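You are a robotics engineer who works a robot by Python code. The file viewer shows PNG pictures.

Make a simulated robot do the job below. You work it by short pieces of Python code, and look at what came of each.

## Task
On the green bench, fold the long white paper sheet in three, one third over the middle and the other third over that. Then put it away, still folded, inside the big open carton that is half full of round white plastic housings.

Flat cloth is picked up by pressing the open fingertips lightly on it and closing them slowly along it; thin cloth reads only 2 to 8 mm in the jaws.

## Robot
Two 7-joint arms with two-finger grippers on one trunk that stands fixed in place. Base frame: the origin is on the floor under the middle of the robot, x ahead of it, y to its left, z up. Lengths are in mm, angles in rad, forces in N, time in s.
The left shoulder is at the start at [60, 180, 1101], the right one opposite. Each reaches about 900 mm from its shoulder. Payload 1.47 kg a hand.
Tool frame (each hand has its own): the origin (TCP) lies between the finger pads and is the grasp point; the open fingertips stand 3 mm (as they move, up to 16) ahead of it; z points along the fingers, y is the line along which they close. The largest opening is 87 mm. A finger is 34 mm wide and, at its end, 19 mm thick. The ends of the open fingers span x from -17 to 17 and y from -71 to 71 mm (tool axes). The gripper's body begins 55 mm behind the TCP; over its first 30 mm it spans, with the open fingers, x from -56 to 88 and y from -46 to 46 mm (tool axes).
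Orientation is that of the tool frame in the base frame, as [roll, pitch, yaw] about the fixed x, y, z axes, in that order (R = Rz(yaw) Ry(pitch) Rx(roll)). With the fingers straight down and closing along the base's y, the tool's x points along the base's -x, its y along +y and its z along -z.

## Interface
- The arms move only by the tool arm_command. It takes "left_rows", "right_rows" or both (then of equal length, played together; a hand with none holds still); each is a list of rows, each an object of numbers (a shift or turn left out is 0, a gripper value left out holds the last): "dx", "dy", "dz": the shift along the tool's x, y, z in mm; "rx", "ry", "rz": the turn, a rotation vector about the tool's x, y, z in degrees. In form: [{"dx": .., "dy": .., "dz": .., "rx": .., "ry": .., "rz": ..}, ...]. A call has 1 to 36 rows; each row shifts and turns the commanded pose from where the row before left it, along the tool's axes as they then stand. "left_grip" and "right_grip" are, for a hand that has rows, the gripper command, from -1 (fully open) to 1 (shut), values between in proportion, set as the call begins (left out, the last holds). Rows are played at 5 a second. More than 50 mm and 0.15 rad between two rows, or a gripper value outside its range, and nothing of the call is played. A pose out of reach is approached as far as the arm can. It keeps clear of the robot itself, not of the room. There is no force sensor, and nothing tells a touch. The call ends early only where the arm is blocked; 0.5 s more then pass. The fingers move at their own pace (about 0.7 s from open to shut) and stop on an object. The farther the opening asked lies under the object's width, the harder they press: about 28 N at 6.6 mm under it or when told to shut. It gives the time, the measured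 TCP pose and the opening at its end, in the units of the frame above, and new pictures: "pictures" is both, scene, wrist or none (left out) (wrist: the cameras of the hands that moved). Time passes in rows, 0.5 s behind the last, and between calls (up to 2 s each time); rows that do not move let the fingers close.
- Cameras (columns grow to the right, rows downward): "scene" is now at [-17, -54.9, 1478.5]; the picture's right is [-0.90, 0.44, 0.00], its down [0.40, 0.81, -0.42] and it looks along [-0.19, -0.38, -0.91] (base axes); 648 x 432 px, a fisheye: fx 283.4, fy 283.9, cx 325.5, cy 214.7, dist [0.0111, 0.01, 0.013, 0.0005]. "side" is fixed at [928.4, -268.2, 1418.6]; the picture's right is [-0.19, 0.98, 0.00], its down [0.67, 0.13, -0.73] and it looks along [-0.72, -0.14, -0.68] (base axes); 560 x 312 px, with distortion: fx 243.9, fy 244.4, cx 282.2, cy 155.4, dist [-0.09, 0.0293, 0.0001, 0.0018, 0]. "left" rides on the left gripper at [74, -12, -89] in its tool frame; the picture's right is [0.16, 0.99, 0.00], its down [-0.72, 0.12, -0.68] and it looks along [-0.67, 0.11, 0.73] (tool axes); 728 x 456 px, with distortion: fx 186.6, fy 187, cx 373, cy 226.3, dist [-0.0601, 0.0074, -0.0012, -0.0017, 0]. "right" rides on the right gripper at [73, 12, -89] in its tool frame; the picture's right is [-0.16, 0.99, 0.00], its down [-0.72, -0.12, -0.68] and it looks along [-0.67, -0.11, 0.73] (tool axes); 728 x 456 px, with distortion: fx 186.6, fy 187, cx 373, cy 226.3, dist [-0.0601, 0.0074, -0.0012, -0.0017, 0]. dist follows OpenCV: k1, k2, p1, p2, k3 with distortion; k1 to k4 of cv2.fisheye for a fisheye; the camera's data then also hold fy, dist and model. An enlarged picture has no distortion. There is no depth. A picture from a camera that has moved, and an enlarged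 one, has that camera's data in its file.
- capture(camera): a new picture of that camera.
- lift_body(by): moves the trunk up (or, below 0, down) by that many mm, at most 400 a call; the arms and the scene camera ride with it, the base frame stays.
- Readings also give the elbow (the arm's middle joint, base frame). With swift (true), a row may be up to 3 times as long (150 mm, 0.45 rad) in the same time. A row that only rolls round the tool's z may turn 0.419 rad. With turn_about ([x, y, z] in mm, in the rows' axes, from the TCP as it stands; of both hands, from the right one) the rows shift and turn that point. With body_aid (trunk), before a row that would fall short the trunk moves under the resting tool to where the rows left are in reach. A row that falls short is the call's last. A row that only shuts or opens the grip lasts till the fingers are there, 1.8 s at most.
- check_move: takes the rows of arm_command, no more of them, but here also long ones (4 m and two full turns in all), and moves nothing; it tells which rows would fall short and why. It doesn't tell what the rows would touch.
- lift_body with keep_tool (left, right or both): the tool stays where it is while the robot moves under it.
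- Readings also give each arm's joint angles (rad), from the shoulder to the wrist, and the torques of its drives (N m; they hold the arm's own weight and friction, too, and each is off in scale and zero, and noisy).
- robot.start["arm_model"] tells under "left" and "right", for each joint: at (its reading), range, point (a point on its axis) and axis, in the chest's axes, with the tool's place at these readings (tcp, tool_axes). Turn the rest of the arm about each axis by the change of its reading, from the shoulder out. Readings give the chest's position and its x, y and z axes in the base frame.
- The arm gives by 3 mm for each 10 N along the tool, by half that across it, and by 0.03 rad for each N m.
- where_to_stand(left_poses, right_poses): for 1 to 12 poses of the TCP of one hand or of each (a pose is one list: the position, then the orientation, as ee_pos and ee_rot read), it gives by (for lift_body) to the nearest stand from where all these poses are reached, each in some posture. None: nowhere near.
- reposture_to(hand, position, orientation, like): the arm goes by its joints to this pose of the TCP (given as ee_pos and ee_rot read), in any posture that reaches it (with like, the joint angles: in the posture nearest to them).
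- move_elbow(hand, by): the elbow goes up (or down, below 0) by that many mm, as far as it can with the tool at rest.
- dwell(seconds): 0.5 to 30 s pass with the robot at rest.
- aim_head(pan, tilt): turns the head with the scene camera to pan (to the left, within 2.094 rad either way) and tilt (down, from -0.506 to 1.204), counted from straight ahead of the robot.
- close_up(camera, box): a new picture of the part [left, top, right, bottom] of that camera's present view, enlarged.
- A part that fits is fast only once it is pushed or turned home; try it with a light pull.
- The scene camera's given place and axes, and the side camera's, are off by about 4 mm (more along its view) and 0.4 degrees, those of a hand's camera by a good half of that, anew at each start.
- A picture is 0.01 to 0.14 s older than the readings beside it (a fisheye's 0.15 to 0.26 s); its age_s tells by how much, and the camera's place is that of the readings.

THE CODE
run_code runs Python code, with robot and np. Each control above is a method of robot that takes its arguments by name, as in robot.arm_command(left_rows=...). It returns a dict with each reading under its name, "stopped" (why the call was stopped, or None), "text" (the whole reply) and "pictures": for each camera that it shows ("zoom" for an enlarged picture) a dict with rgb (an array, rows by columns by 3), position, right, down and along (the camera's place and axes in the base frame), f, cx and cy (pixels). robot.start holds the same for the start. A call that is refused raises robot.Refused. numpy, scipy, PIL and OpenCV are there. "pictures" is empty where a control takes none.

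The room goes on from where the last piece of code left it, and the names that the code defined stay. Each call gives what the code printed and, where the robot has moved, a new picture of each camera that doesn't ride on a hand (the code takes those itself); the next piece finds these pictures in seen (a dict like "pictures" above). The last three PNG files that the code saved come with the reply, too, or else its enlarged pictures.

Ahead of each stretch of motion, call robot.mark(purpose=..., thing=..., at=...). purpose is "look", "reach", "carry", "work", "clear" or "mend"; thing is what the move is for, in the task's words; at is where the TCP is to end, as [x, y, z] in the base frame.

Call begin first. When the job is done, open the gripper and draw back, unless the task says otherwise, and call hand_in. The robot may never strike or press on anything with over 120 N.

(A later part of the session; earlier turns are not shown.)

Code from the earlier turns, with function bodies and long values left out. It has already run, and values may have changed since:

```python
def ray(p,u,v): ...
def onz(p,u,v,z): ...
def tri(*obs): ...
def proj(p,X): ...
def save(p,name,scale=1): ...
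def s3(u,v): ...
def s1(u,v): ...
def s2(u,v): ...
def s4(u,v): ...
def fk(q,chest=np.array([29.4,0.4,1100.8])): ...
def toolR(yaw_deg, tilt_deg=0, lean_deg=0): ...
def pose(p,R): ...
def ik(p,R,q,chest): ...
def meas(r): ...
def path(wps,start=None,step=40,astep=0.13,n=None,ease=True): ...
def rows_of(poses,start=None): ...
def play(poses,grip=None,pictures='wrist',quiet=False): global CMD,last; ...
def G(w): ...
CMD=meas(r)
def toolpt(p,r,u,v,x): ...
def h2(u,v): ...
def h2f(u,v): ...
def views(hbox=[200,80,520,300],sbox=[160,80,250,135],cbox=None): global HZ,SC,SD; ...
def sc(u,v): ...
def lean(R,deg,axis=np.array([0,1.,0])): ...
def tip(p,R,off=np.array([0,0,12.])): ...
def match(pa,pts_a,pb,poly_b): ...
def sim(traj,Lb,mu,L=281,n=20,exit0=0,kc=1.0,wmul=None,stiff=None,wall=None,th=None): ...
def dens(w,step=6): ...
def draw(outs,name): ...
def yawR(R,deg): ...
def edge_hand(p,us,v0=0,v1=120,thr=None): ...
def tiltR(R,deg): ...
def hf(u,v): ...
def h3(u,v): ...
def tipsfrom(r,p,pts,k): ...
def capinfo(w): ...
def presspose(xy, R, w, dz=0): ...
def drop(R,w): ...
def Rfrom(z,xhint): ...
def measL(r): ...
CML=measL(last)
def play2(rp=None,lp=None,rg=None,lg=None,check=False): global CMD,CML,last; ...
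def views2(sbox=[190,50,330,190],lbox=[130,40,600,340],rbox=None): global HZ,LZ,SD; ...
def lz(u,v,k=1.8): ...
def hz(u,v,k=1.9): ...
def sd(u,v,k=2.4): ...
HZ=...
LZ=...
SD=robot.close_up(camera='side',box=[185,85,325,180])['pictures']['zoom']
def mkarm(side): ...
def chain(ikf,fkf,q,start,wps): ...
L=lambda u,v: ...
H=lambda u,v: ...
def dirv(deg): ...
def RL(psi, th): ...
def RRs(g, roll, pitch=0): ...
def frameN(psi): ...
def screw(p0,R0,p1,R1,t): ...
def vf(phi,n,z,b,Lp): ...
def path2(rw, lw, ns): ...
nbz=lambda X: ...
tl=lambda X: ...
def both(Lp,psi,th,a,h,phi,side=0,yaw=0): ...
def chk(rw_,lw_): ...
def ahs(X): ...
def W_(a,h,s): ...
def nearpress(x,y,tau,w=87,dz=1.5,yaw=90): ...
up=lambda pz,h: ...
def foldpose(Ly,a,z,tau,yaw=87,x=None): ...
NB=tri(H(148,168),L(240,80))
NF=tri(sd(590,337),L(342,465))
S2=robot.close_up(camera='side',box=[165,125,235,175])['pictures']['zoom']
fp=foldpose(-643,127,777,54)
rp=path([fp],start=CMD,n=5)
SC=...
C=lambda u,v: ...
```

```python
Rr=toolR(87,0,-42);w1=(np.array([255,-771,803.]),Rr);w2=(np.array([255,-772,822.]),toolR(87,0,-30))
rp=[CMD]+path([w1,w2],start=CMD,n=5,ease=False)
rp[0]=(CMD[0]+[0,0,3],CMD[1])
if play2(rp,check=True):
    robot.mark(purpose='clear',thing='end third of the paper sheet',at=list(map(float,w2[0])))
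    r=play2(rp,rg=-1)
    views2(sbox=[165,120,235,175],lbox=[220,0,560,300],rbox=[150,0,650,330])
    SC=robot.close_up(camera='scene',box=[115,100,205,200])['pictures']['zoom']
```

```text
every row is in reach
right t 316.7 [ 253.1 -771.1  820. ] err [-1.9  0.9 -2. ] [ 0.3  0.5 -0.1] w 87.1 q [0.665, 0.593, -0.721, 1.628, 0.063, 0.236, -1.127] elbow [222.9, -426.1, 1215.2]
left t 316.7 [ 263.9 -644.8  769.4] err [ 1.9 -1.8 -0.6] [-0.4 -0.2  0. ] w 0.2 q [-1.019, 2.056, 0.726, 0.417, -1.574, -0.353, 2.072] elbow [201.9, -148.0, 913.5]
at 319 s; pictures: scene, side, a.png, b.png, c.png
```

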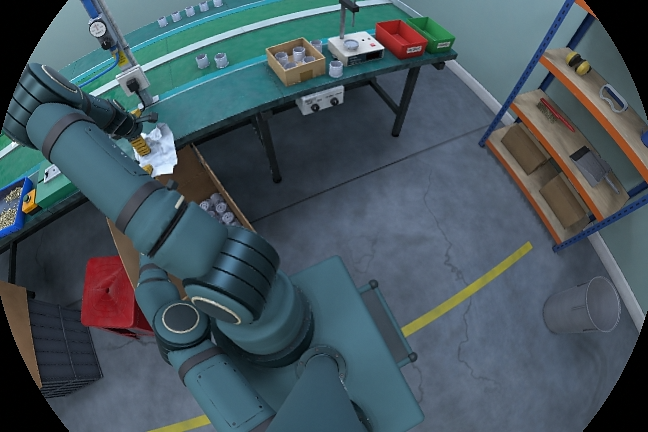

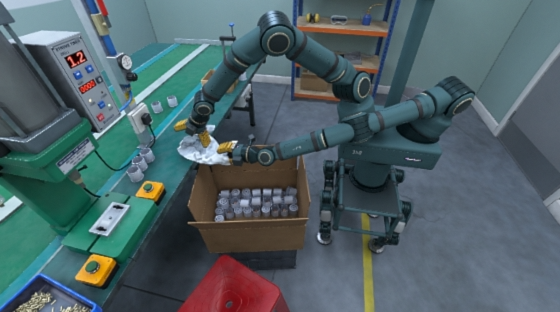

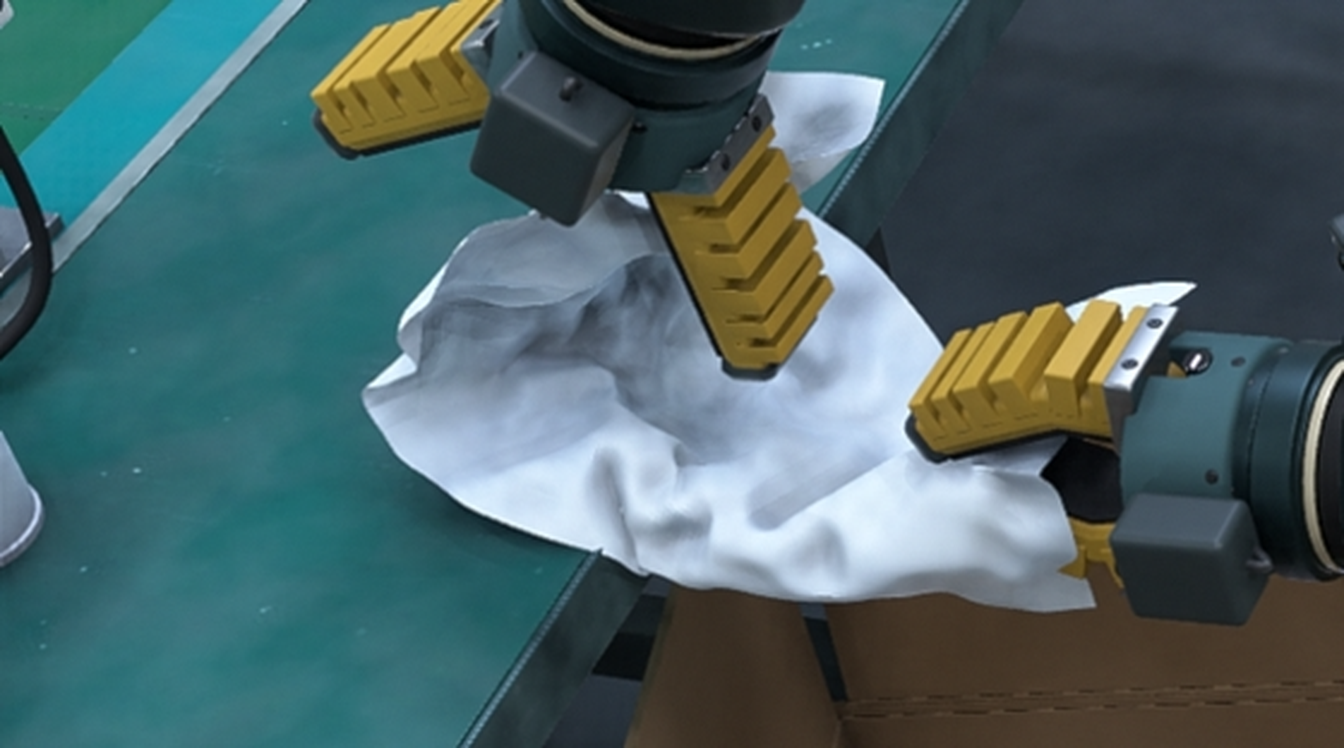

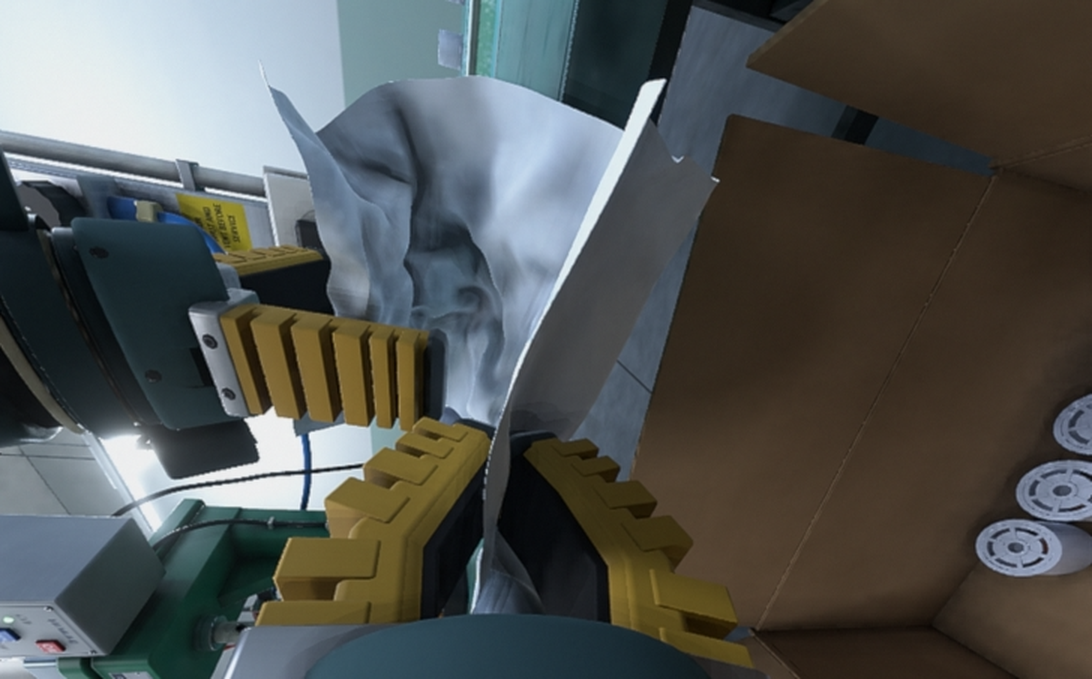

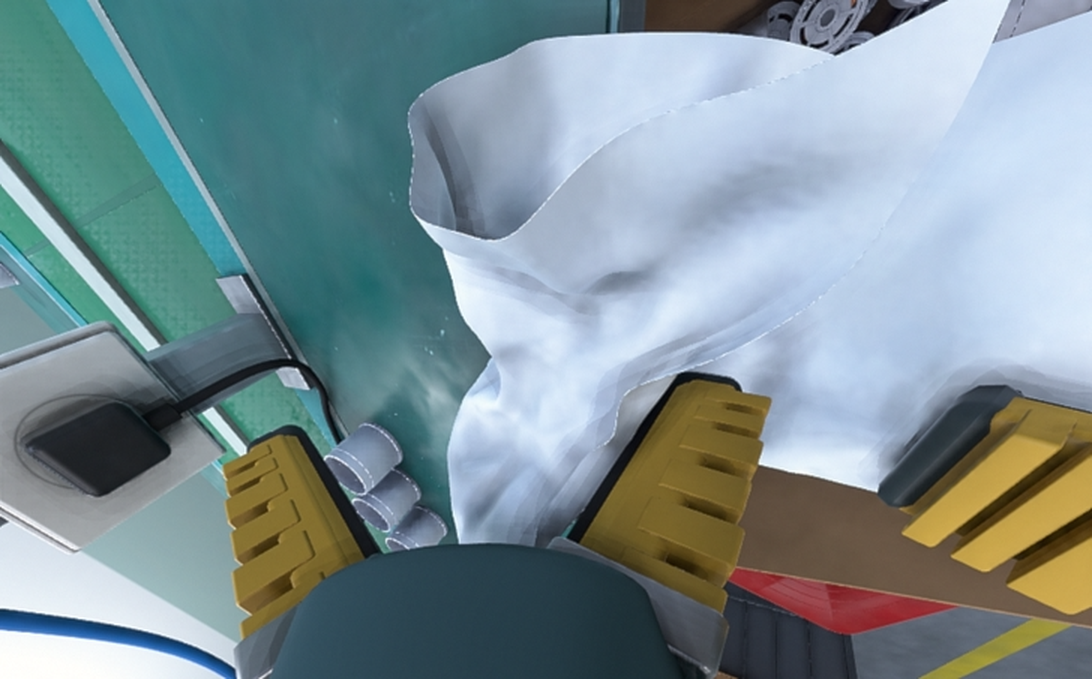

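```python
save(SC,'d.png',1.5)
HF=robot.capture(camera='right')['pictures']['right'];save(HF,'e.png',1.8)
print('NB',tri(sd(884,78),L(260,62)))
print('apex front',[onz(*sd(362,397),z).round() for z in (765,780,795)])
print('apex back',[onz(*H(410,110),z).round() for z in (765,780,795)],tri(H(415,210),L(317,132)))
print('centre apex',[onz(*H(492,360),z).round() for z in (755,765,780)])
print('front',[onz(*sd(u,v),753).round() for u,v in [(470,508),(540,538),(600,550)]])
eH=np.array([(1005,0),(830,55),(650,118),(560,185),(500,238),(415,212),(410,110),(460,70),(540,38),(620,32),(760,38),(830,55)])/1.5
eL=np.array([(260,62),(272,88),(295,105),(317,132),(350,105),(385,82),(430,78),(480,75),(540,92),(620,128)])/1.5
for X,e in match(LZ,eL,HZ,eH): print('back',X,e)
```

```text
NB (array([ 180.8, -694.3,  833.8]), [0.4, 0.4])
apex front [array([ 280., -836.,  765.]), array([ 295., -823.,  780.]), array([ 309., -810.,  795.])]
apex back [array([ 164., -812.,  765.]), array([ 166., -800.,  780.]), array([ 169., -789.,  795.])] (array([ 186.7, -760. ,  837.8]), [0.7, 0.7])
centre apex [array([ 256., -806.,  755.]), array([ 251., -799.,  765.]), array([ 243., -789.,  780.])]
front [array([ 308., -789.,  753.]), array([ 316., -763.,  753.]), array([ 317., -743.,  753.])]
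back [ 175.3 -740.8  847.9] [0.0, 0.0]
back [ 182.4 -716.   838.6] [0.0, 0.0]
back [ 183.9 -727.3  836. ] [0.0, 0.0]
back [ 188.3 -738.6  833.1] [0.0, 0.0]
back [ 182.1 -717.7  818.6] [0.0, 0.0]
back [ 170.  -766.5  813.6] [0.0, 0.0]
back [ 166.5 -764.6  797.5] [0.0, 0.0]
back [ 163.7 -759.9  779.8] [0.2, 0.2]
back [ 158.2 -795.7  751.4] [0.0, 0.0]
back [ 152.3 -872.1  686.6] [0.0, 0.0]
at 321 s; pictures: d.png, e.png
```

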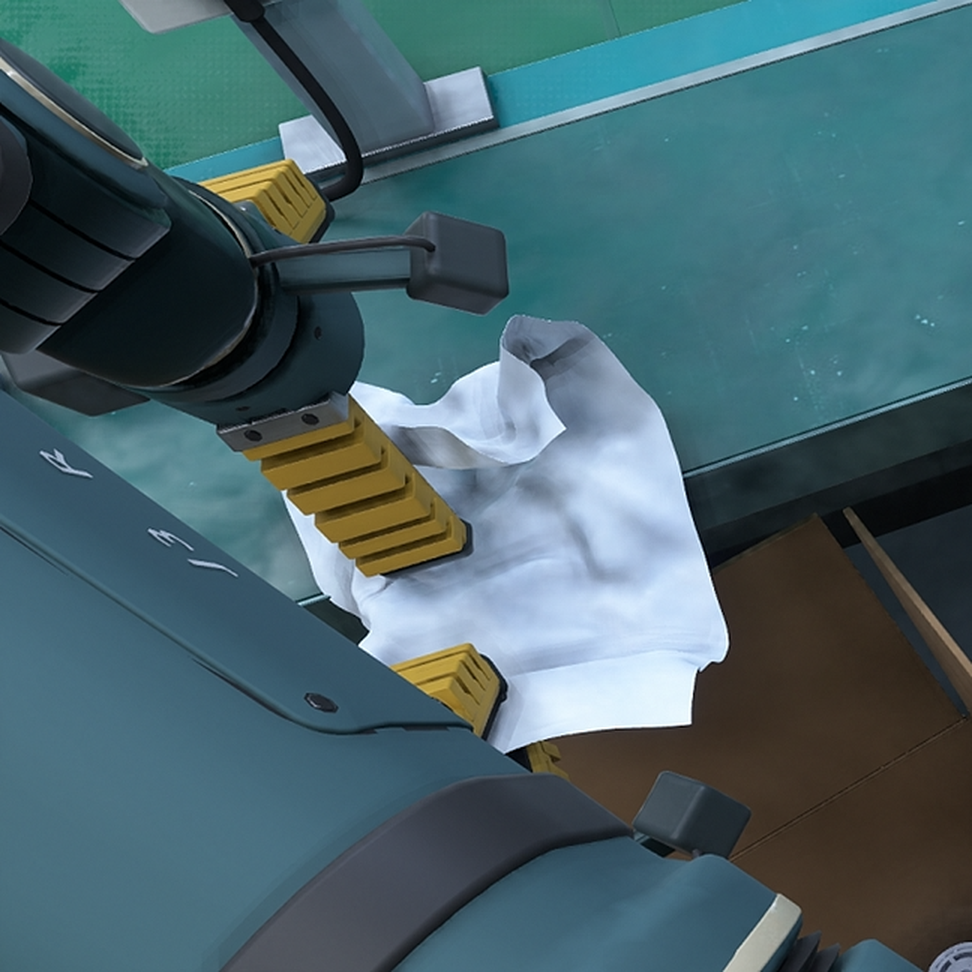

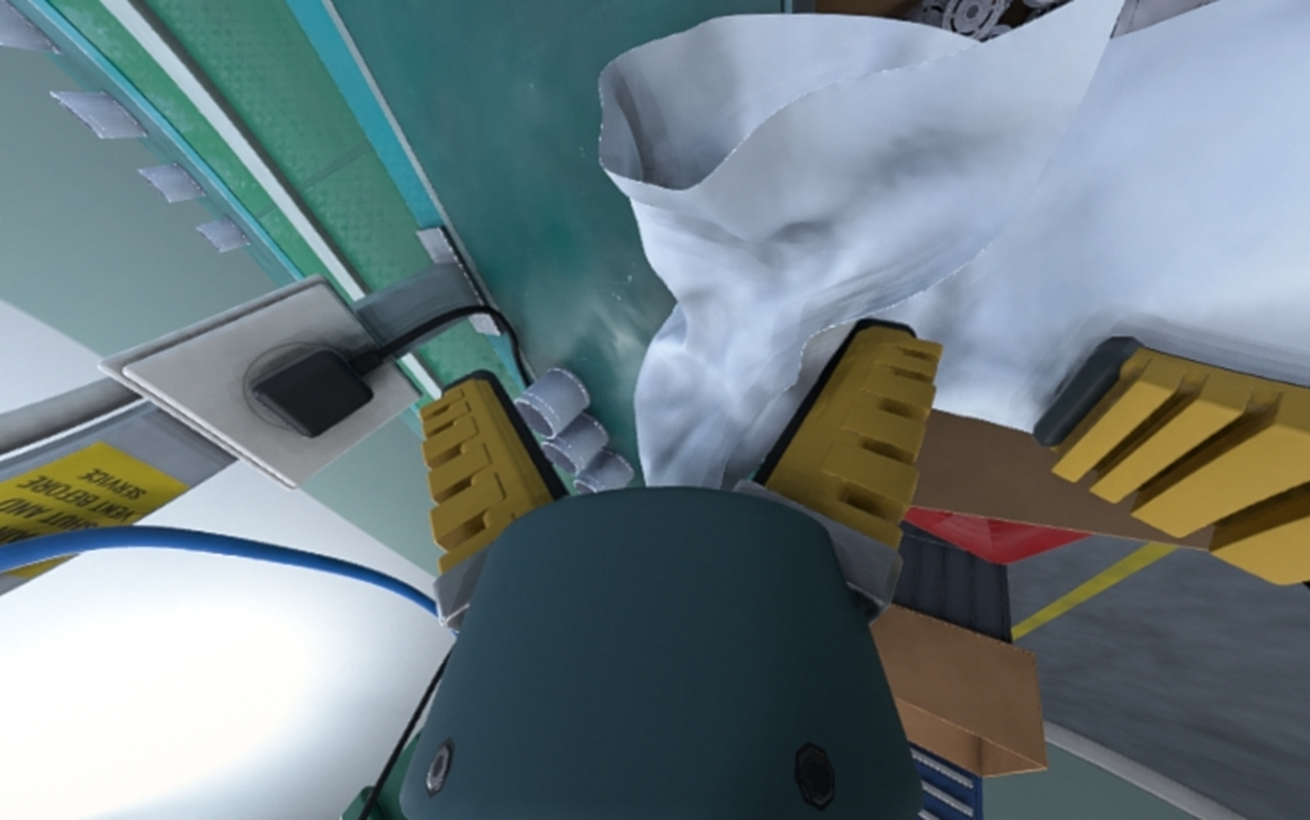

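```python
hf=lambda u,v:(HF,u/1.8,v/1.8)
print('NB',tri(sd(884,78),L(260,62),C(565,428)))
eH=np.array([(1080,0),(980,42),(830,85),(765,120),(720,170),(685,190),(640,183),(603,168),(600,75),(650,45),(715,16),(790,13),(900,20),(980,42)])/1.8
eC=np.array([(565,428),(552,402),(540,378),(515,358),(502,338),(515,316),(550,322),(600,335),(630,372),(660,410),(685,475),(712,570)])/1.5
prev=None;tot=0
for c in eC:
    best=None
    t=np.linspace(0,len(eH)-1,400);dense=np.stack([np.interp(t,np.arange(len(eH)),eH[:,i]) for i in (0,1)],1)
    res=[tri((SC,*c),(HF,*b)) for b in dense];e=np.array([x[1][0] for x in res])
    loc=[i for i in range(1,399) if e[i]<=e[i-1] and e[i]<e[i+1] and e[i]<5]
    print((c*1.5).round(),[(round(t[i],1),list(res[i][0].round())) for i in loc])
print('flap crease',[ (onz(*hf(u,v),z).round()) for u,v,z in [(637,240,790),(678,303,765),(640,380,775),(645,480,785)]])
print(tri(hf(678,303),C(420,404)))
```

```text
p.float64(-713.0), np.float64(875.0)]), (np.float64(12.9), [np.float64(181.0), np.float64(-713.0), np.float64(876.0)])]
[515. 316.] [(np.float64(8.0), [np.float64(179.0), np.float64(-736.0), np.float64(864.0)]), (np.float64(8.1), [np.float64(178.0), np.float64(-736.0), np.float64(864.0)]), (np.float64(8.2), [np.float64(178.0), np.float64(-735.0), np.float64(865.0)]), (np.float64(8.2), [np.float64(178.0), np.float64(-734.0), np.float64(865.0)]), (np.float64(8.3), [np.float64(178.0), np.float64(-734.0), np.float64(866.0)]), (np.float64(8.4), [np.float64(178.0), np.float64(-733.0), np.float64(866.0)]), (np.float64(8.5), [np.float64(178.0), np.float64(-733.0), np.float64(866.0)]), (np.float64(8.6), [np.float64(178.0), np.float64(-732.0), np.float64(867.0)]), (np.float64(8.7), [np.float64(178.0), np.float64(-732.0), np.float64(867.0)]), (np.float64(8.8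), [np.float64(178.0), np.float64(-731.0), np.float64(867.0)]), (np.float64(8.9), [np.float64(178.0), np.float64(-731.0), np.float64(868.0)]), (np.float64(9.0), [np.float64(178.0), np.float64(-730.0), np.float64(868.0)]), (np.float64(9.1), [np.float64(178.0), np.float64(-729.0), np.float64(868.0)]), (np.float64(9.1), [np.float64(178.0), np.float64(-729.0), np.float64(869.0)]), (np.float64(9.2), [np.float64(178.0), np.float64(-728.0), np.float64(869.0)]), (np.float64(9.3), [np.float64(178.0), np.float64(-728.0), np.float64(870.0)]), (np.float64(9.4), [np.float64(178.0), np.float64(-727.0), np.float64(870.0)]), (np.float64(9.5), [np.float64(178.0), np.float64(-727.0), np.float64(870.0)]), (np.float64(9.6), [np.float64(178.0), np.float64(-726.0), np.float64(871.0)]), (np.float64(9.7), [np.float64(177.0), np.float64(-726.0), np.float64(871.0)]), (np.float64(9.8), [np.float64(177.0), np.float64(-725.0), np.float64(871.0)]), (np.float64(9.9), [np.float64(177.0), np.float64(-724.0), np.float64(872.0)]), (np.float64(10.0), [np.float64(177.0), np.float64(-724.0), np.float64(872.0)]), (np.float64(10.1), [np.float64(177.0), np.float64(-724.0), np.float64(872.0)]), (np.float64(10.2), [np.float64(177.0), np.float64(-723.0), np.float64(872.0)]), (np.float64(10.3), [np.float64(177.0), np.float64(-723.0), np.float64(873.0)]), (np.float64(10.4), [np.float64(177.0), np.float64(-723.0), np.float64(873.0)]), (np.float64(10.5), [np.float64(177.0), np.float64(-722.0), np.float64(873.0)]), (np.float64(10.6), [np.float64(177.0), np.float64(-722.0), np.float64(874.0)]), (np.float64(10.7), [np.float64(177.0), np.float64(-721.0), np.float64(874.0)]), (np.float64(10.8), [np.float64(177.0), np.float64(-721.0), np.float64(874.0)]), (np.float64(10.8), [np.float64(177.0), np.float64(-721.0), np.float64(874.0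)]), (np.float64(10.9), [np.float64(177.0), np.float64(-720.0), np.float64(875.0)]), (np.float64(11.0), [np.float64(177.0), np.float64(-720.0), np.float64(875.0)]), (np.float64(11.1), [np.float64(177.0), np.float64(-720.0), np.float64(875.0)]), (np.float64(11.2), [np.float64(177.0), np.float64(-719.0), np.float64(875.0)]), (np.float64(11.3), [np.float64(177.0), np.float64(-719.0), np.float64(876.0)]), (np.float64(11.3), [np.float64(177.0), np.float64(-719.0), np.float64(876.0)]), (np.float64(11.4), [np.float64(177.0), np.float64(-718.0), np.float64(876.0)]), (np.float64(11.5), [np.float64(177.0), np.float64(-718.0), np.float64(877.0)]), (np.float64(11.6), [np.float64(178.0), np.float64(-717.0), np.float64(877.0)]), (np.float64(11.7), [np.float64(178.0), np.float64(-717.0), np.float64(877.0)]), (np.float64(11.8), [np.float64(178.0), np.float64(-717.0), np.float64(878.0)]), (np.float64(11.9), [np.float64(178.0), np.float64(-716.0), np.float64(878.0)]), (np.float64(12.1), [np.float64(178.0), np.float64(-716.0), np.float64(878.0)])]
[550. 322.] [(np.float64(8.0), [np.float64(175.0), np.float64(-752.0), np.float64(845.0)]), (np.float64(8.1), [np.float64(175.0), np.float64(-751.0), np.float64(846.0)]), (np.float64(8.2), [np.float64(175.0), np.float64(-749.0), np.float64(846.0)]), (np.float64(8.3), [np.float64(175.0), np.float64(-748.0), np.float64(847.0)]), (np.float64(8.4), [np.float64(174.0), np.float64(-747.0), np.float64(848.0)]), (np.float64(8.5), [np.float64(174.0), np.float64(-746.0), np.float64(849.0)]), (np.float64(8.6), [np.float64(174.0), np.float64(-745.0), np.float64(849.0)]), (np.float64(8.7), [np.float64(174.0), np.float64(-744.0), np.float64(850.0)]), (np.float64(8.7), [np.float64(174.0), np.float64(-743.0), np.float64(850.0)]), (np.float64(8.8), [np.float64(174.0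), np.float64(-743.0), np.float64(851.0)]), (np.float64(8.9), [np.float64(174.0), np.float64(-742.0), np.float64(851.0)]), (np.float64(9.0), [np.float64(174.0), np.float64(-741.0), np.float64(852.0)]), (np.float64(9.0), [np.float64(174.0), np.float64(-740.0), np.float64(852.0)]), (np.float64(9.1), [np.float64(174.0), np.float64(-739.0), np.float64(853.0)]), (np.float64(9.2), [np.float64(174.0), np.float64(-738.0), np.float64(854.0)]), (np.float64(9.3), [np.float64(174.0), np.float64(-738.0), np.float64(854.0)]), (np.float64(9.4), [np.float64(173.0), np.float64(-737.0), np.float64(855.0)]), (np.float64(9.4), [np.float64(173.0), np.float64(-736.0), np.float64(855.0)]), (np.float64(9.5), [np.float64(173.0), np.float64(-735.0), np.float64(856.0)]), (np.float64(9.6), [np.float64(173.0), np.float64(-735.0), np.float64(856.0)]), (np.float64(9.6), [np.float64(173.0), np.float64(-734.0), np.float64(856.0)]), (np.float64(9.7), [np.float64(173.0), np.float64(-734.0), np.float64(857.0)]), (np.float64(9.8), [np.float64(173.0), np.float64(-733.0), np.float64(857.0)]), (np.float64(9.8), [np.float64(173.0), np.float64(-732.0), np.float64(858.0)]), (np.float64(9.9), [np.float64(173.0), np.float64(-732.0), np.float64(858.0)]), (np.float64(10.0), [np.float64(173.0), np.float64(-732.0), np.float64(858.0)])]
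[600. 335.] [(np.float64(8.0), [np.float64(170.0), np.float64(-776.0), np.float64(814.0)]), (np.float64(8.8), [np.float64(168.0), np.float64(-761.0), np.float64(824.0)]), (np.float64(9.0), [np.float64(168.0), np.float64(-758.0), np.float64(826.0)])]
[630. 372.] [(np.float64(7.3), [np.float64(181.0), np.float64(-827.0), np.float64(755.0)]), (np.float64(8.8), [np.float64(168.0), np.float64(-774.0), np.float64(798.0)])]
[660. 410.] [(np.float64(6.9), [np.float64(199.0), np.float64(-896.0), np.float64(675.0)]), (np.float64(9.7), [np.float64(165.0), np.float64(-764.0), np.float64(785.0)])]
[685. 475.] [(np.float64(6.1), [np.float64(215.0), np.float64(-921.0), np.float64(612.0)]), (np.float64(11.1), [np.float64(167.0), np.float64(-742.0), np.float64(770.0)])]
[712. 570.] [(np.float64(1.9), [np.float64(182.0), np.float64(-736.0), np.float64(724.0)]), (np.float64(2.1), [np.float64(184.0), np.float64(-748.0), np.float64(714.0)]), (np.float64(2.2), [np.float64(185.0), np.float64(-750.0), np.float64(711.0)]), (np.float64(2.3), [np.float64(185.0), np.float64(-753.0), np.float64(709.0)]), (np.float64(2.4), [np.float64(186.0), np.float64(-755.0), np.float64(707.0)]), (np.float64(2.5), [np.float64(187.0), np.float64(-759.0), np.float64(704.0)]), (np.float64(2.5), [np.float64(187.0), np.float64(-761.0), np.float64(701.0)]), (np.float64(2.6), [np.float64(188.0), np.float64(-765.0), np.float64(698.0)]), (np.float64(2.7), [np.float64(189.0), np.float64(-767.0), np.float64(696.0)]), (np.float64(2.8), [np.float64(190.0), np.float64(-770.0), np.float64(693.0)]), (np.float64(2.8), [np.float64(190.0), np.float64(-772.0), np.float64(691.0)]), (np.float64(2.9), [np.float64(191.0), np.float64(-775.0), np.float64(688.0)]), (np.float64(3.6), [np.float64(202.0), np.float64(-806.0), np.float64(657.0)]),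 (np.float64(4.1), [np.float64(215.0), np.float64(-839.0), np.float64(625.0)]), (np.float64(5.2), [np.float64(235.0), np.float64(-920.0), np.float64(548.0)]), (np.float64(12.4), [np.float64(175.0), np.float64(-713.0), np.float64(747.0)])]
flap crease [array([ 213., -795.,  790.]), array([ 250., -800.,  765.]), array([ 295., -830.,  775.]), array([ 391., -850.,  785.])]
(array([ 232.7, -770.9,  812. ]), [6.3, 6.3])
at 321 s; pictures: none, as the robot has not moved
```

```python
f=lambda X:np.round(X).astype(int).tolist()
eL=np.array([(260,62),(272,95),(285,130),(310,190),(328,255),(332,300),(345,320),(360,400)])/1.5
for X,e in match(HZ,np.array([(1005,0),(950,130),(860,258),(780,328),(680,372),(625,395),(605,445)])/1.5,LZ,eL): print('end',f(X),e,f(proj(SD,X)[0]*2.4),f(proj(SC,X)[0]*1.5))
eS=np.array([(400,335),(415,320),(440,280),(470,235),(530,213),(600,195),(650,195),(800,190),(860,150),(884,78)])/2.4
for X,e in match(HZ,np.array([(950,130),(860,258),(780,328),(680,372),(625,395),(605,445),(550,515)])/1.5,SD,eS): print('end2',f(X),e)
eS=np.array([(400,335),(415,320),(440,290),(500,298),(560,305),(600,290),(620,265),(660,255)])/2.4
for X,e in match(HZ,np.array([(780,328),(680,372),(625,395),(605,445),(550,515)])/1.5,SD,eS): print('end3',f(X),e)
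S2=robot.close_up(camera='side',box=[172,128,220,165])['pictures']['zoom'];save(S2,'e.png',2.4)
```

```text
end [182, -700, 835] [0.0, 0.0] [867, 73] [574, 448]
end [189, -698, 832] [0.0, 0.0] [862, 95] [557, 462]
end [201, -700, 829] [0.0, 0.0] [845, 127] [531, 478]
end [210, -705, 828] [0.0, 0.0] [817, 144] [504, 477]
end [217, -717, 830] [0.1, 0.1] [769, 149] [476, 457]
end [222, -726, 831] [0.0, 0.0] [734, 151] [456, 443]
end [234, -729, 832] [0.0, 0.0] [705, 172] [417, 446]
end2 [190, -696, 825] [0.1, 0.1]
end2 [203, -698, 820] [0.0, 0.0]
end2 [214, -704, 819] [0.1, 0.1]
end2 [223, -718, 818] [0.1, 0.1]
end2 [229, -728, 821] [0.0, 0.0]
end2 [239, -730, 828] [0.1, 0.1]
end2 [257, -741, 839] [0.1, 0.1]
end3 [233, -723, 805] [24.8, 24.8]
end3 [239, -732, 803] [14.7, 14.7]
end3 [243, -738, 804] [7.4, 7.4]
end3 [252, -736, 813] [2.8, 2.8]
end3 [284, -751, 819] [0.0, 0.0]
at 323 s; pictures: e.png
```

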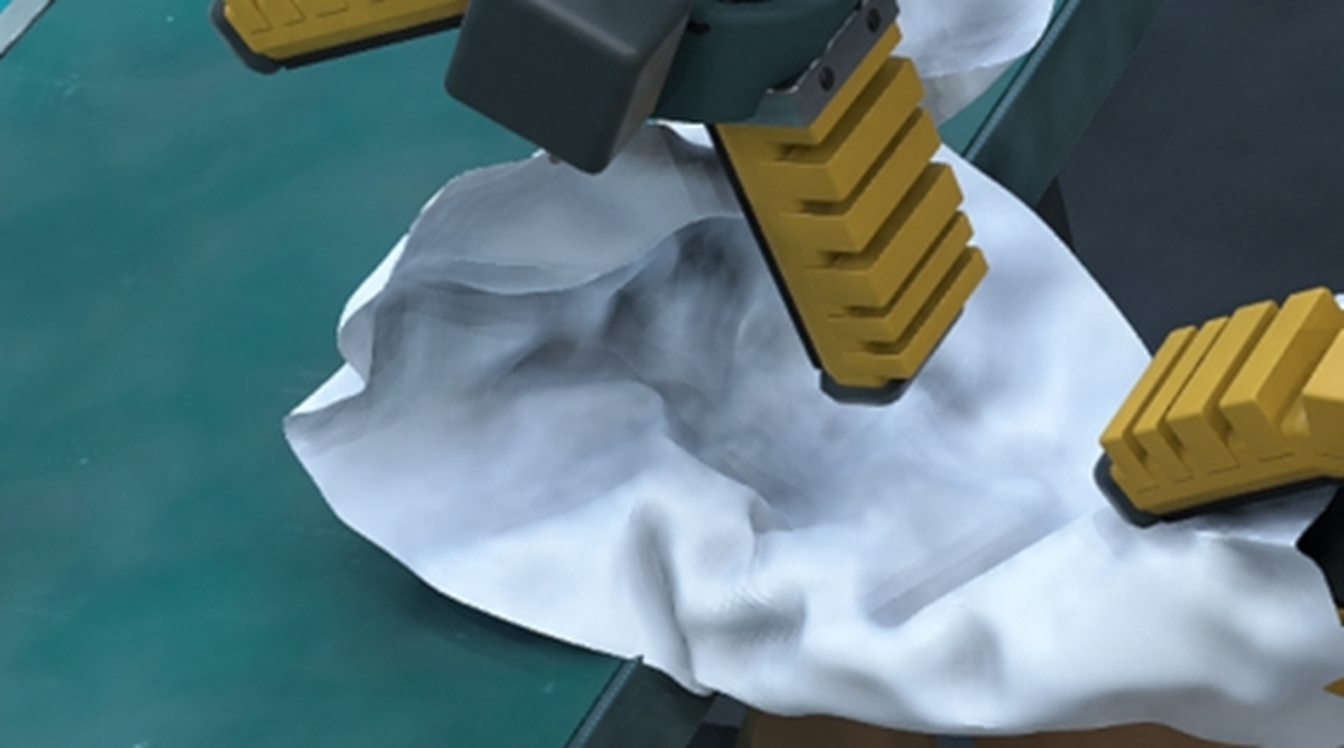

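```python
tg=tip([252,-768,798],toolR(77,0,-40),np.array([0,0,13.]))
robot.mark(purpose='mend',thing='paper sheet: push the fold back onto the bench',at=list(map(float,tg[0])))
r=play2(path([tg],start=CMD,n=3)+[tg]*2,rg=1)
fp=tip([255,-797,785],toolR(86,0,-46),np.array([0,0,13.]))
r=play2(path([fp],start=CMD,n=6))
views2(sbox=[165,120,235,175],lbox=[220,0,560,300],rbox=[150,0,650,330])
SC=robot.close_up(camera='scene',box=[115,100,205,200])['pictures']['zoom'];save(SC,'b.png',1.5)
```

```text
right t 324.6 [ 251.8 -759.4  809. ] err [-2.1  0.5  1. ] [ 0.4  0.3 -0. ] w 0.0 q [0.405, 0.777, -1.045, 1.726, 0.155, 0.072, -0.869] elbow [294.8, -392.0, 1185.2]
left t 324.6 [ 263.8 -644.7  769.6] err [ 1.8 -1.7 -0.4] [-0.4 -0.2  0. ] w 0.2 q [-1.018, 2.056, 0.726, 0.417, -1.573, -0.353, 2.072] elbow [201.9, -148.0, 913.5]
right t 326.4 [ 252.5 -787.7  794.6] err [-3.2 -0.   0.6] [0.2 0.3 0.3] w 0.0 q [0.52, 0.791, -0.944, 1.703, 0.073, -0.136, -0.932] elbow [284.1, -415.1, 1170.2]
left t 326.4 [ 263.5 -644.8  769.7] err [ 1.5 -1.8 -0.3] [-0.4 -0.2  0. ] w 0.2 q [-1.019, 2.056, 0.726, 0.417, -1.574, -0.354, 2.073] elbow [201.9, -148.0, 913.5]
at 329 s; pictures: scene, side, a.png, c.png, b.png
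```

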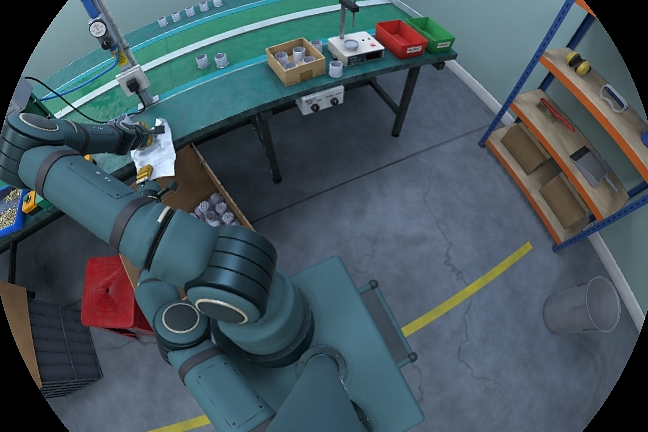

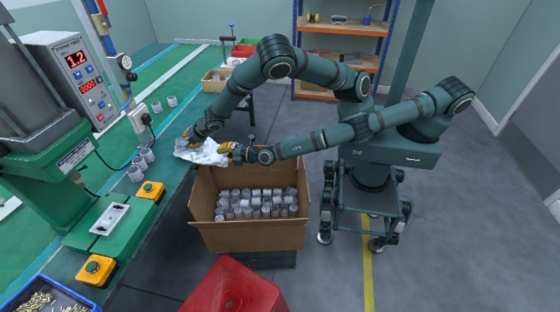

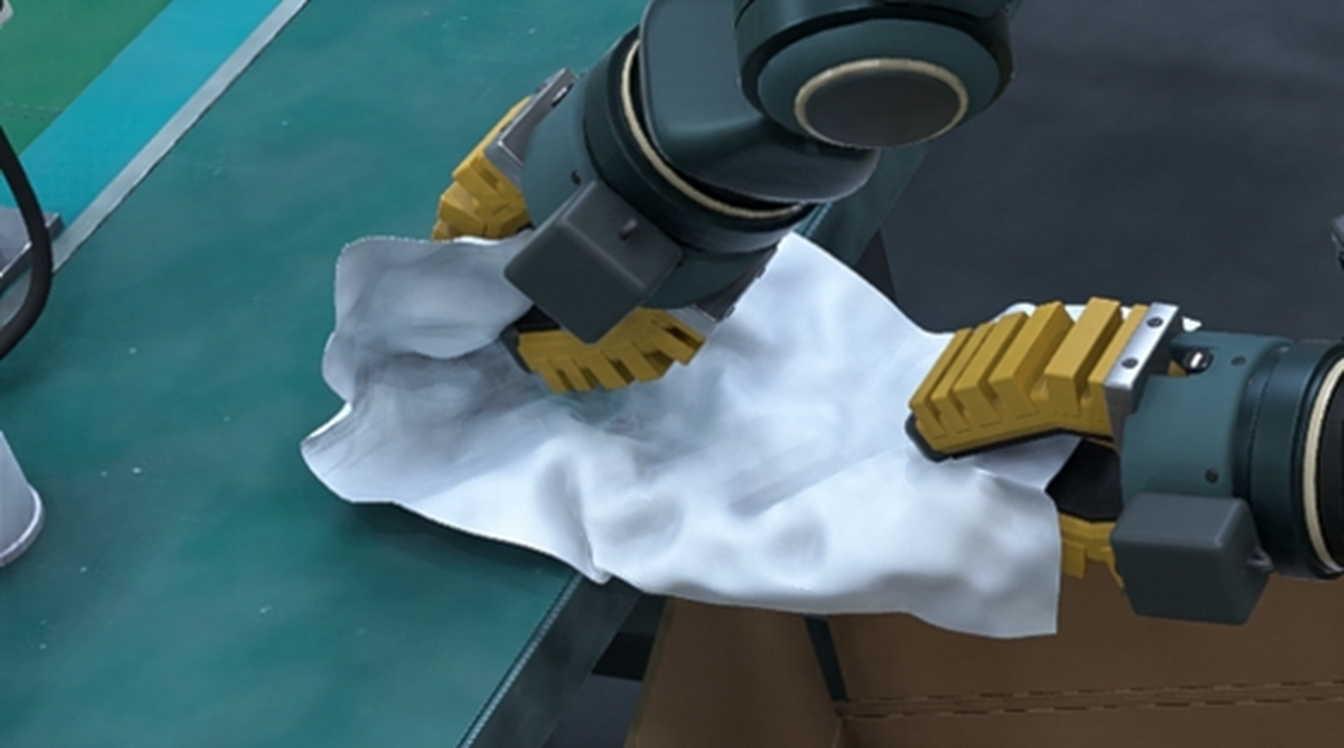

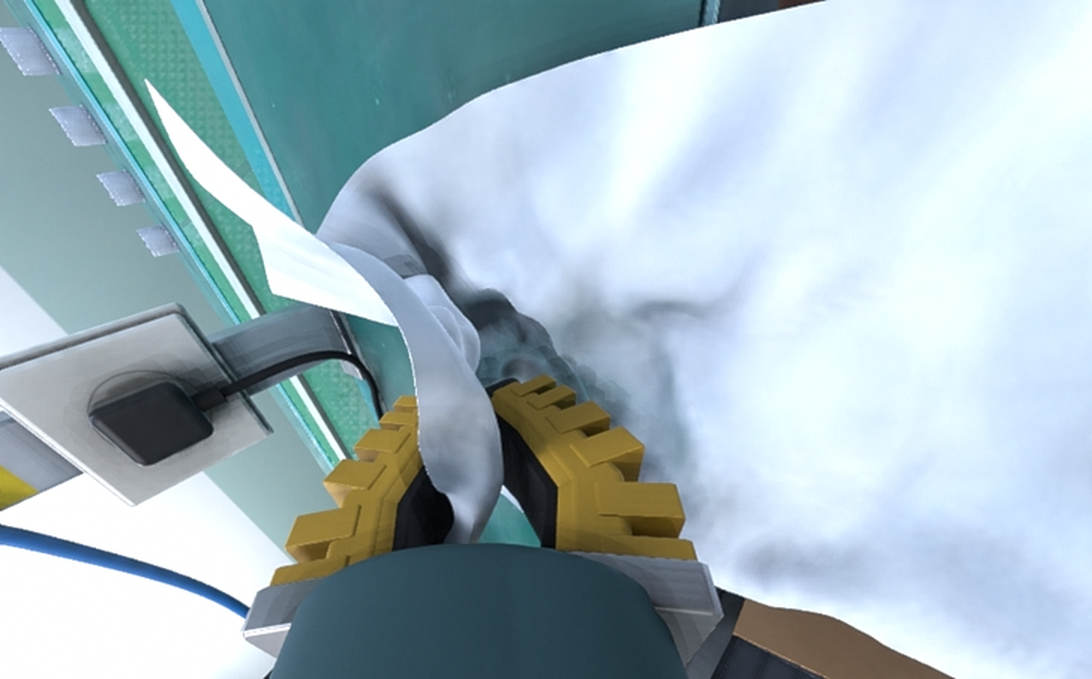

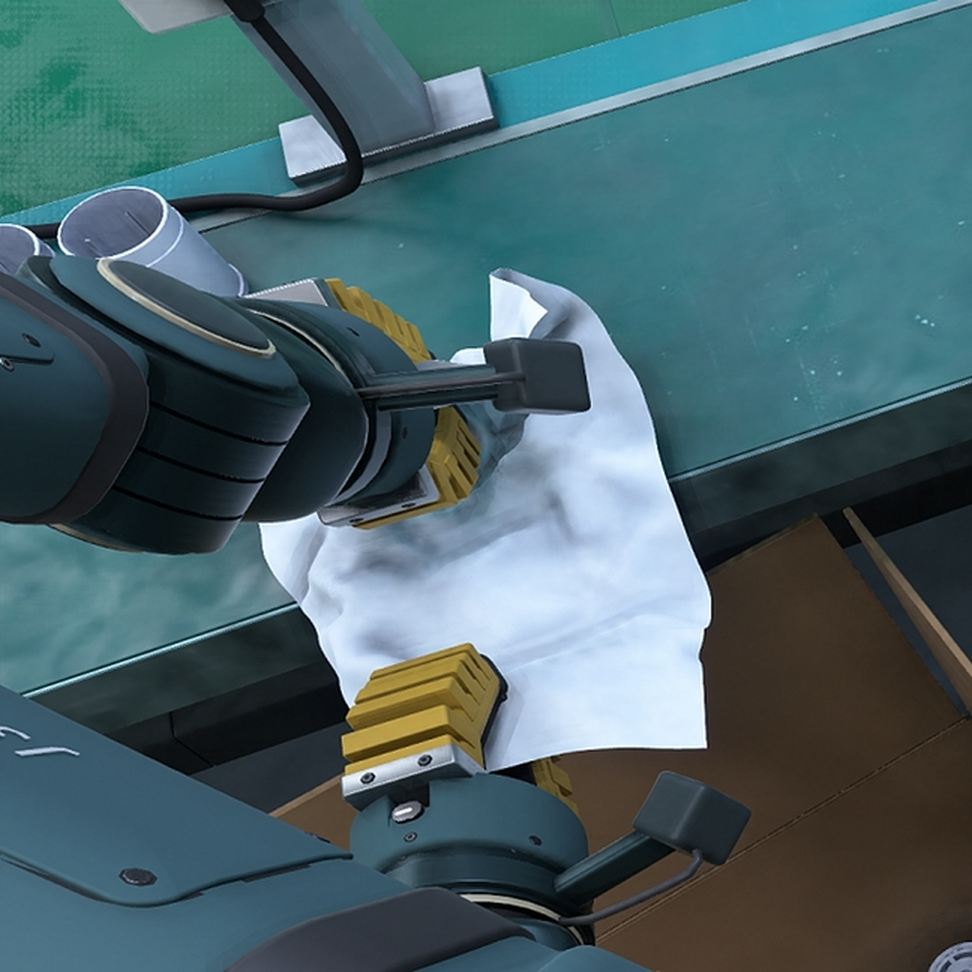

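```python
Lr=(np.array([330,-470,830.]),RL(-98,12))
lp=[CML]*4+path([(np.array([272,-575,778.]),RL(-93,7)),Lr],start=CML,n=7)
if play2(None,lp,check=True):
    robot.mark(purpose='clear',thing='other end of the paper sheet (left hand)',at=list(map(float,Lr[0])))
    r=play2(None,lp,lg=-1)
    views2(sbox=[165,120,255,185],lbox=[220,60,560,300],rbox=[150,0,720,330])
```

```text
every row is in reach
right t 334.6 [ 252.5 -787.6  794.5] err [-3.2  0.1  0.5] [0.2 0.3 0.3] w 0.0 q [0.522, 0.794, -0.942, 1.703, 0.073, -0.138, -0.932] elbow [284.1, -415.1, 1170.2]
left t 334.6 [ 330.6 -470.1  828.1] err [ 0.6 -0.1 -1.9] [-0.1  0.1  0.2] w 86.7 q [-0.391, 1.593, 0.733, 1.491, -1.108, -0.302, 1.312] elbow [386.2, 16.5, 1022.8]
at 336 s; pictures: scene, side, a.png, b.png, c.png
```

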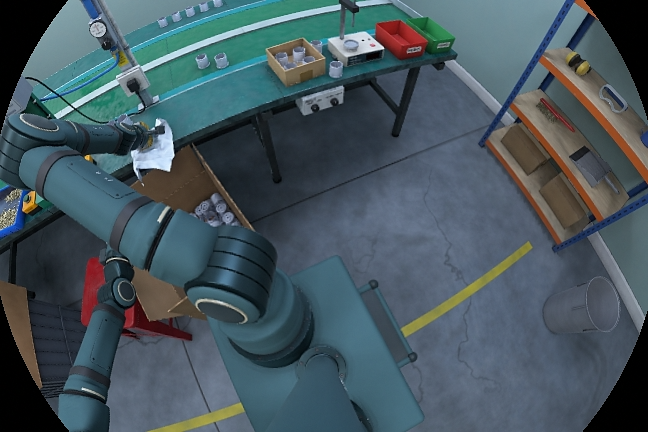

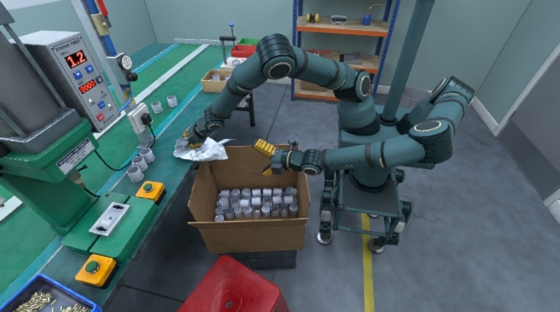

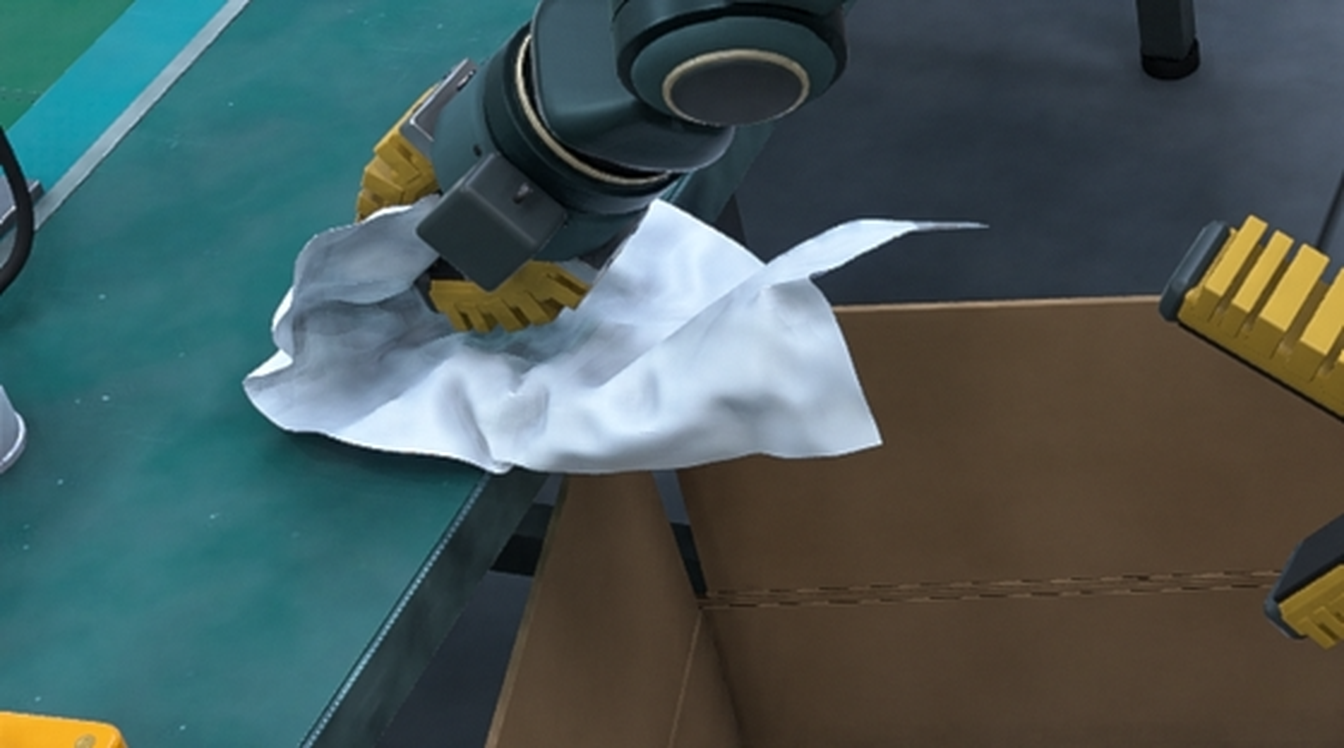

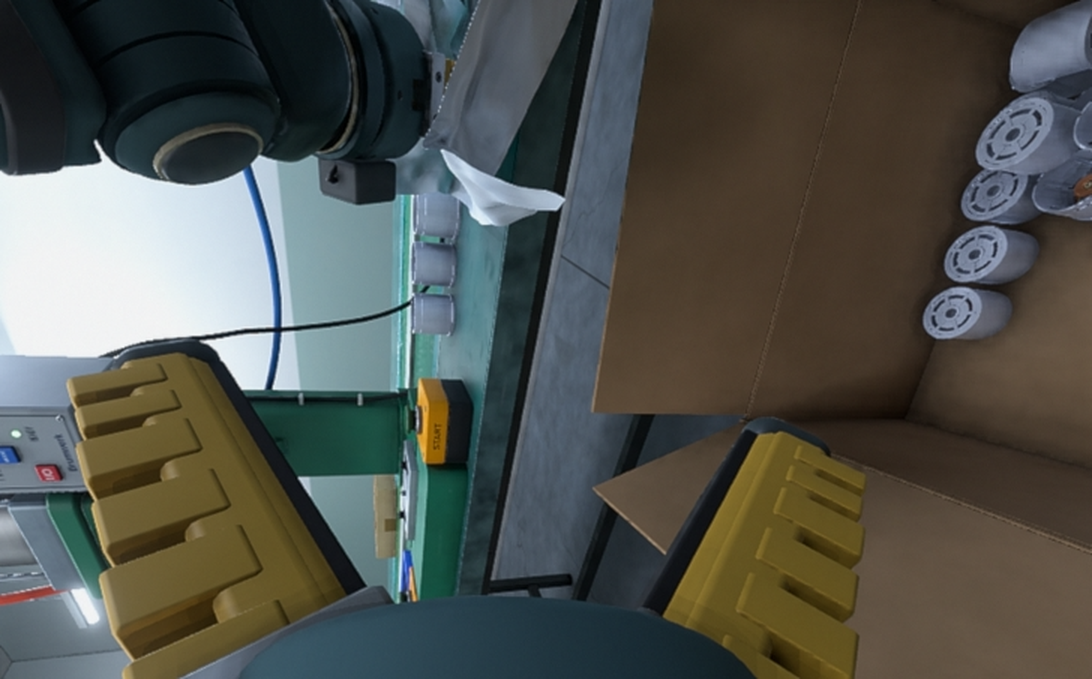

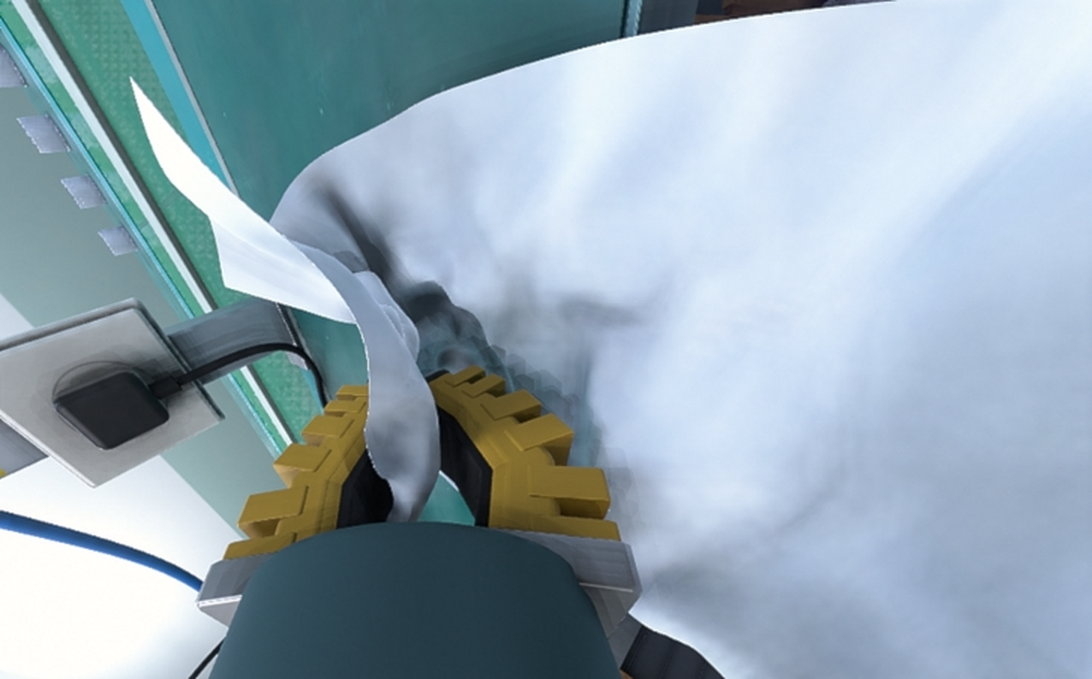

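```python
T13=np.array([0,0,13.])
w1=tip([215,-840,797],toolR(88,0,-44),T13);w2=tip([125,-892,792],toolR(90,0,-36),T13)
rp=path([w1,w2],start=CMD,n=10)
if play2(rp,check=True):
    robot.mark(purpose='carry',thing='paper sheet: fully onto the green bench',at=list(map(float,w2[0])))
    r=play2(rp)
    views2(sbox=[150,85,250,165],lbox=[220,0,560,250],rbox=[150,0,720,330])
    SC=robot.close_up(camera='scene',box=[130,75,230,175])['pictures']['zoom'];save(SC,'b.png',1.5)
```

```text
every row is in reach
right t 340.6 [ 121.6 -884.6  801.8] err [-3.4 -0.2 -0.7] [ 0.2 -0.  -0.3] w 0.0 q [1.405, 0.661, -0.094, 1.328, -0.237, 0.188, -1.236] elbow [102.0, -504.1, 1162.4]
left t 340.6 [ 330.5 -469.8  828.2] err [ 0.5  0.2 -1.8] [-0.1  0.1  0.2] w 86.7 q [-0.391, 1.592, 0.733, 1.492, -1.11, -0.302, 1.312] elbow [386.2, 16.5, 1022.8]
at 343 s; pictures: scene, side, a.png, c.png, b.png
```

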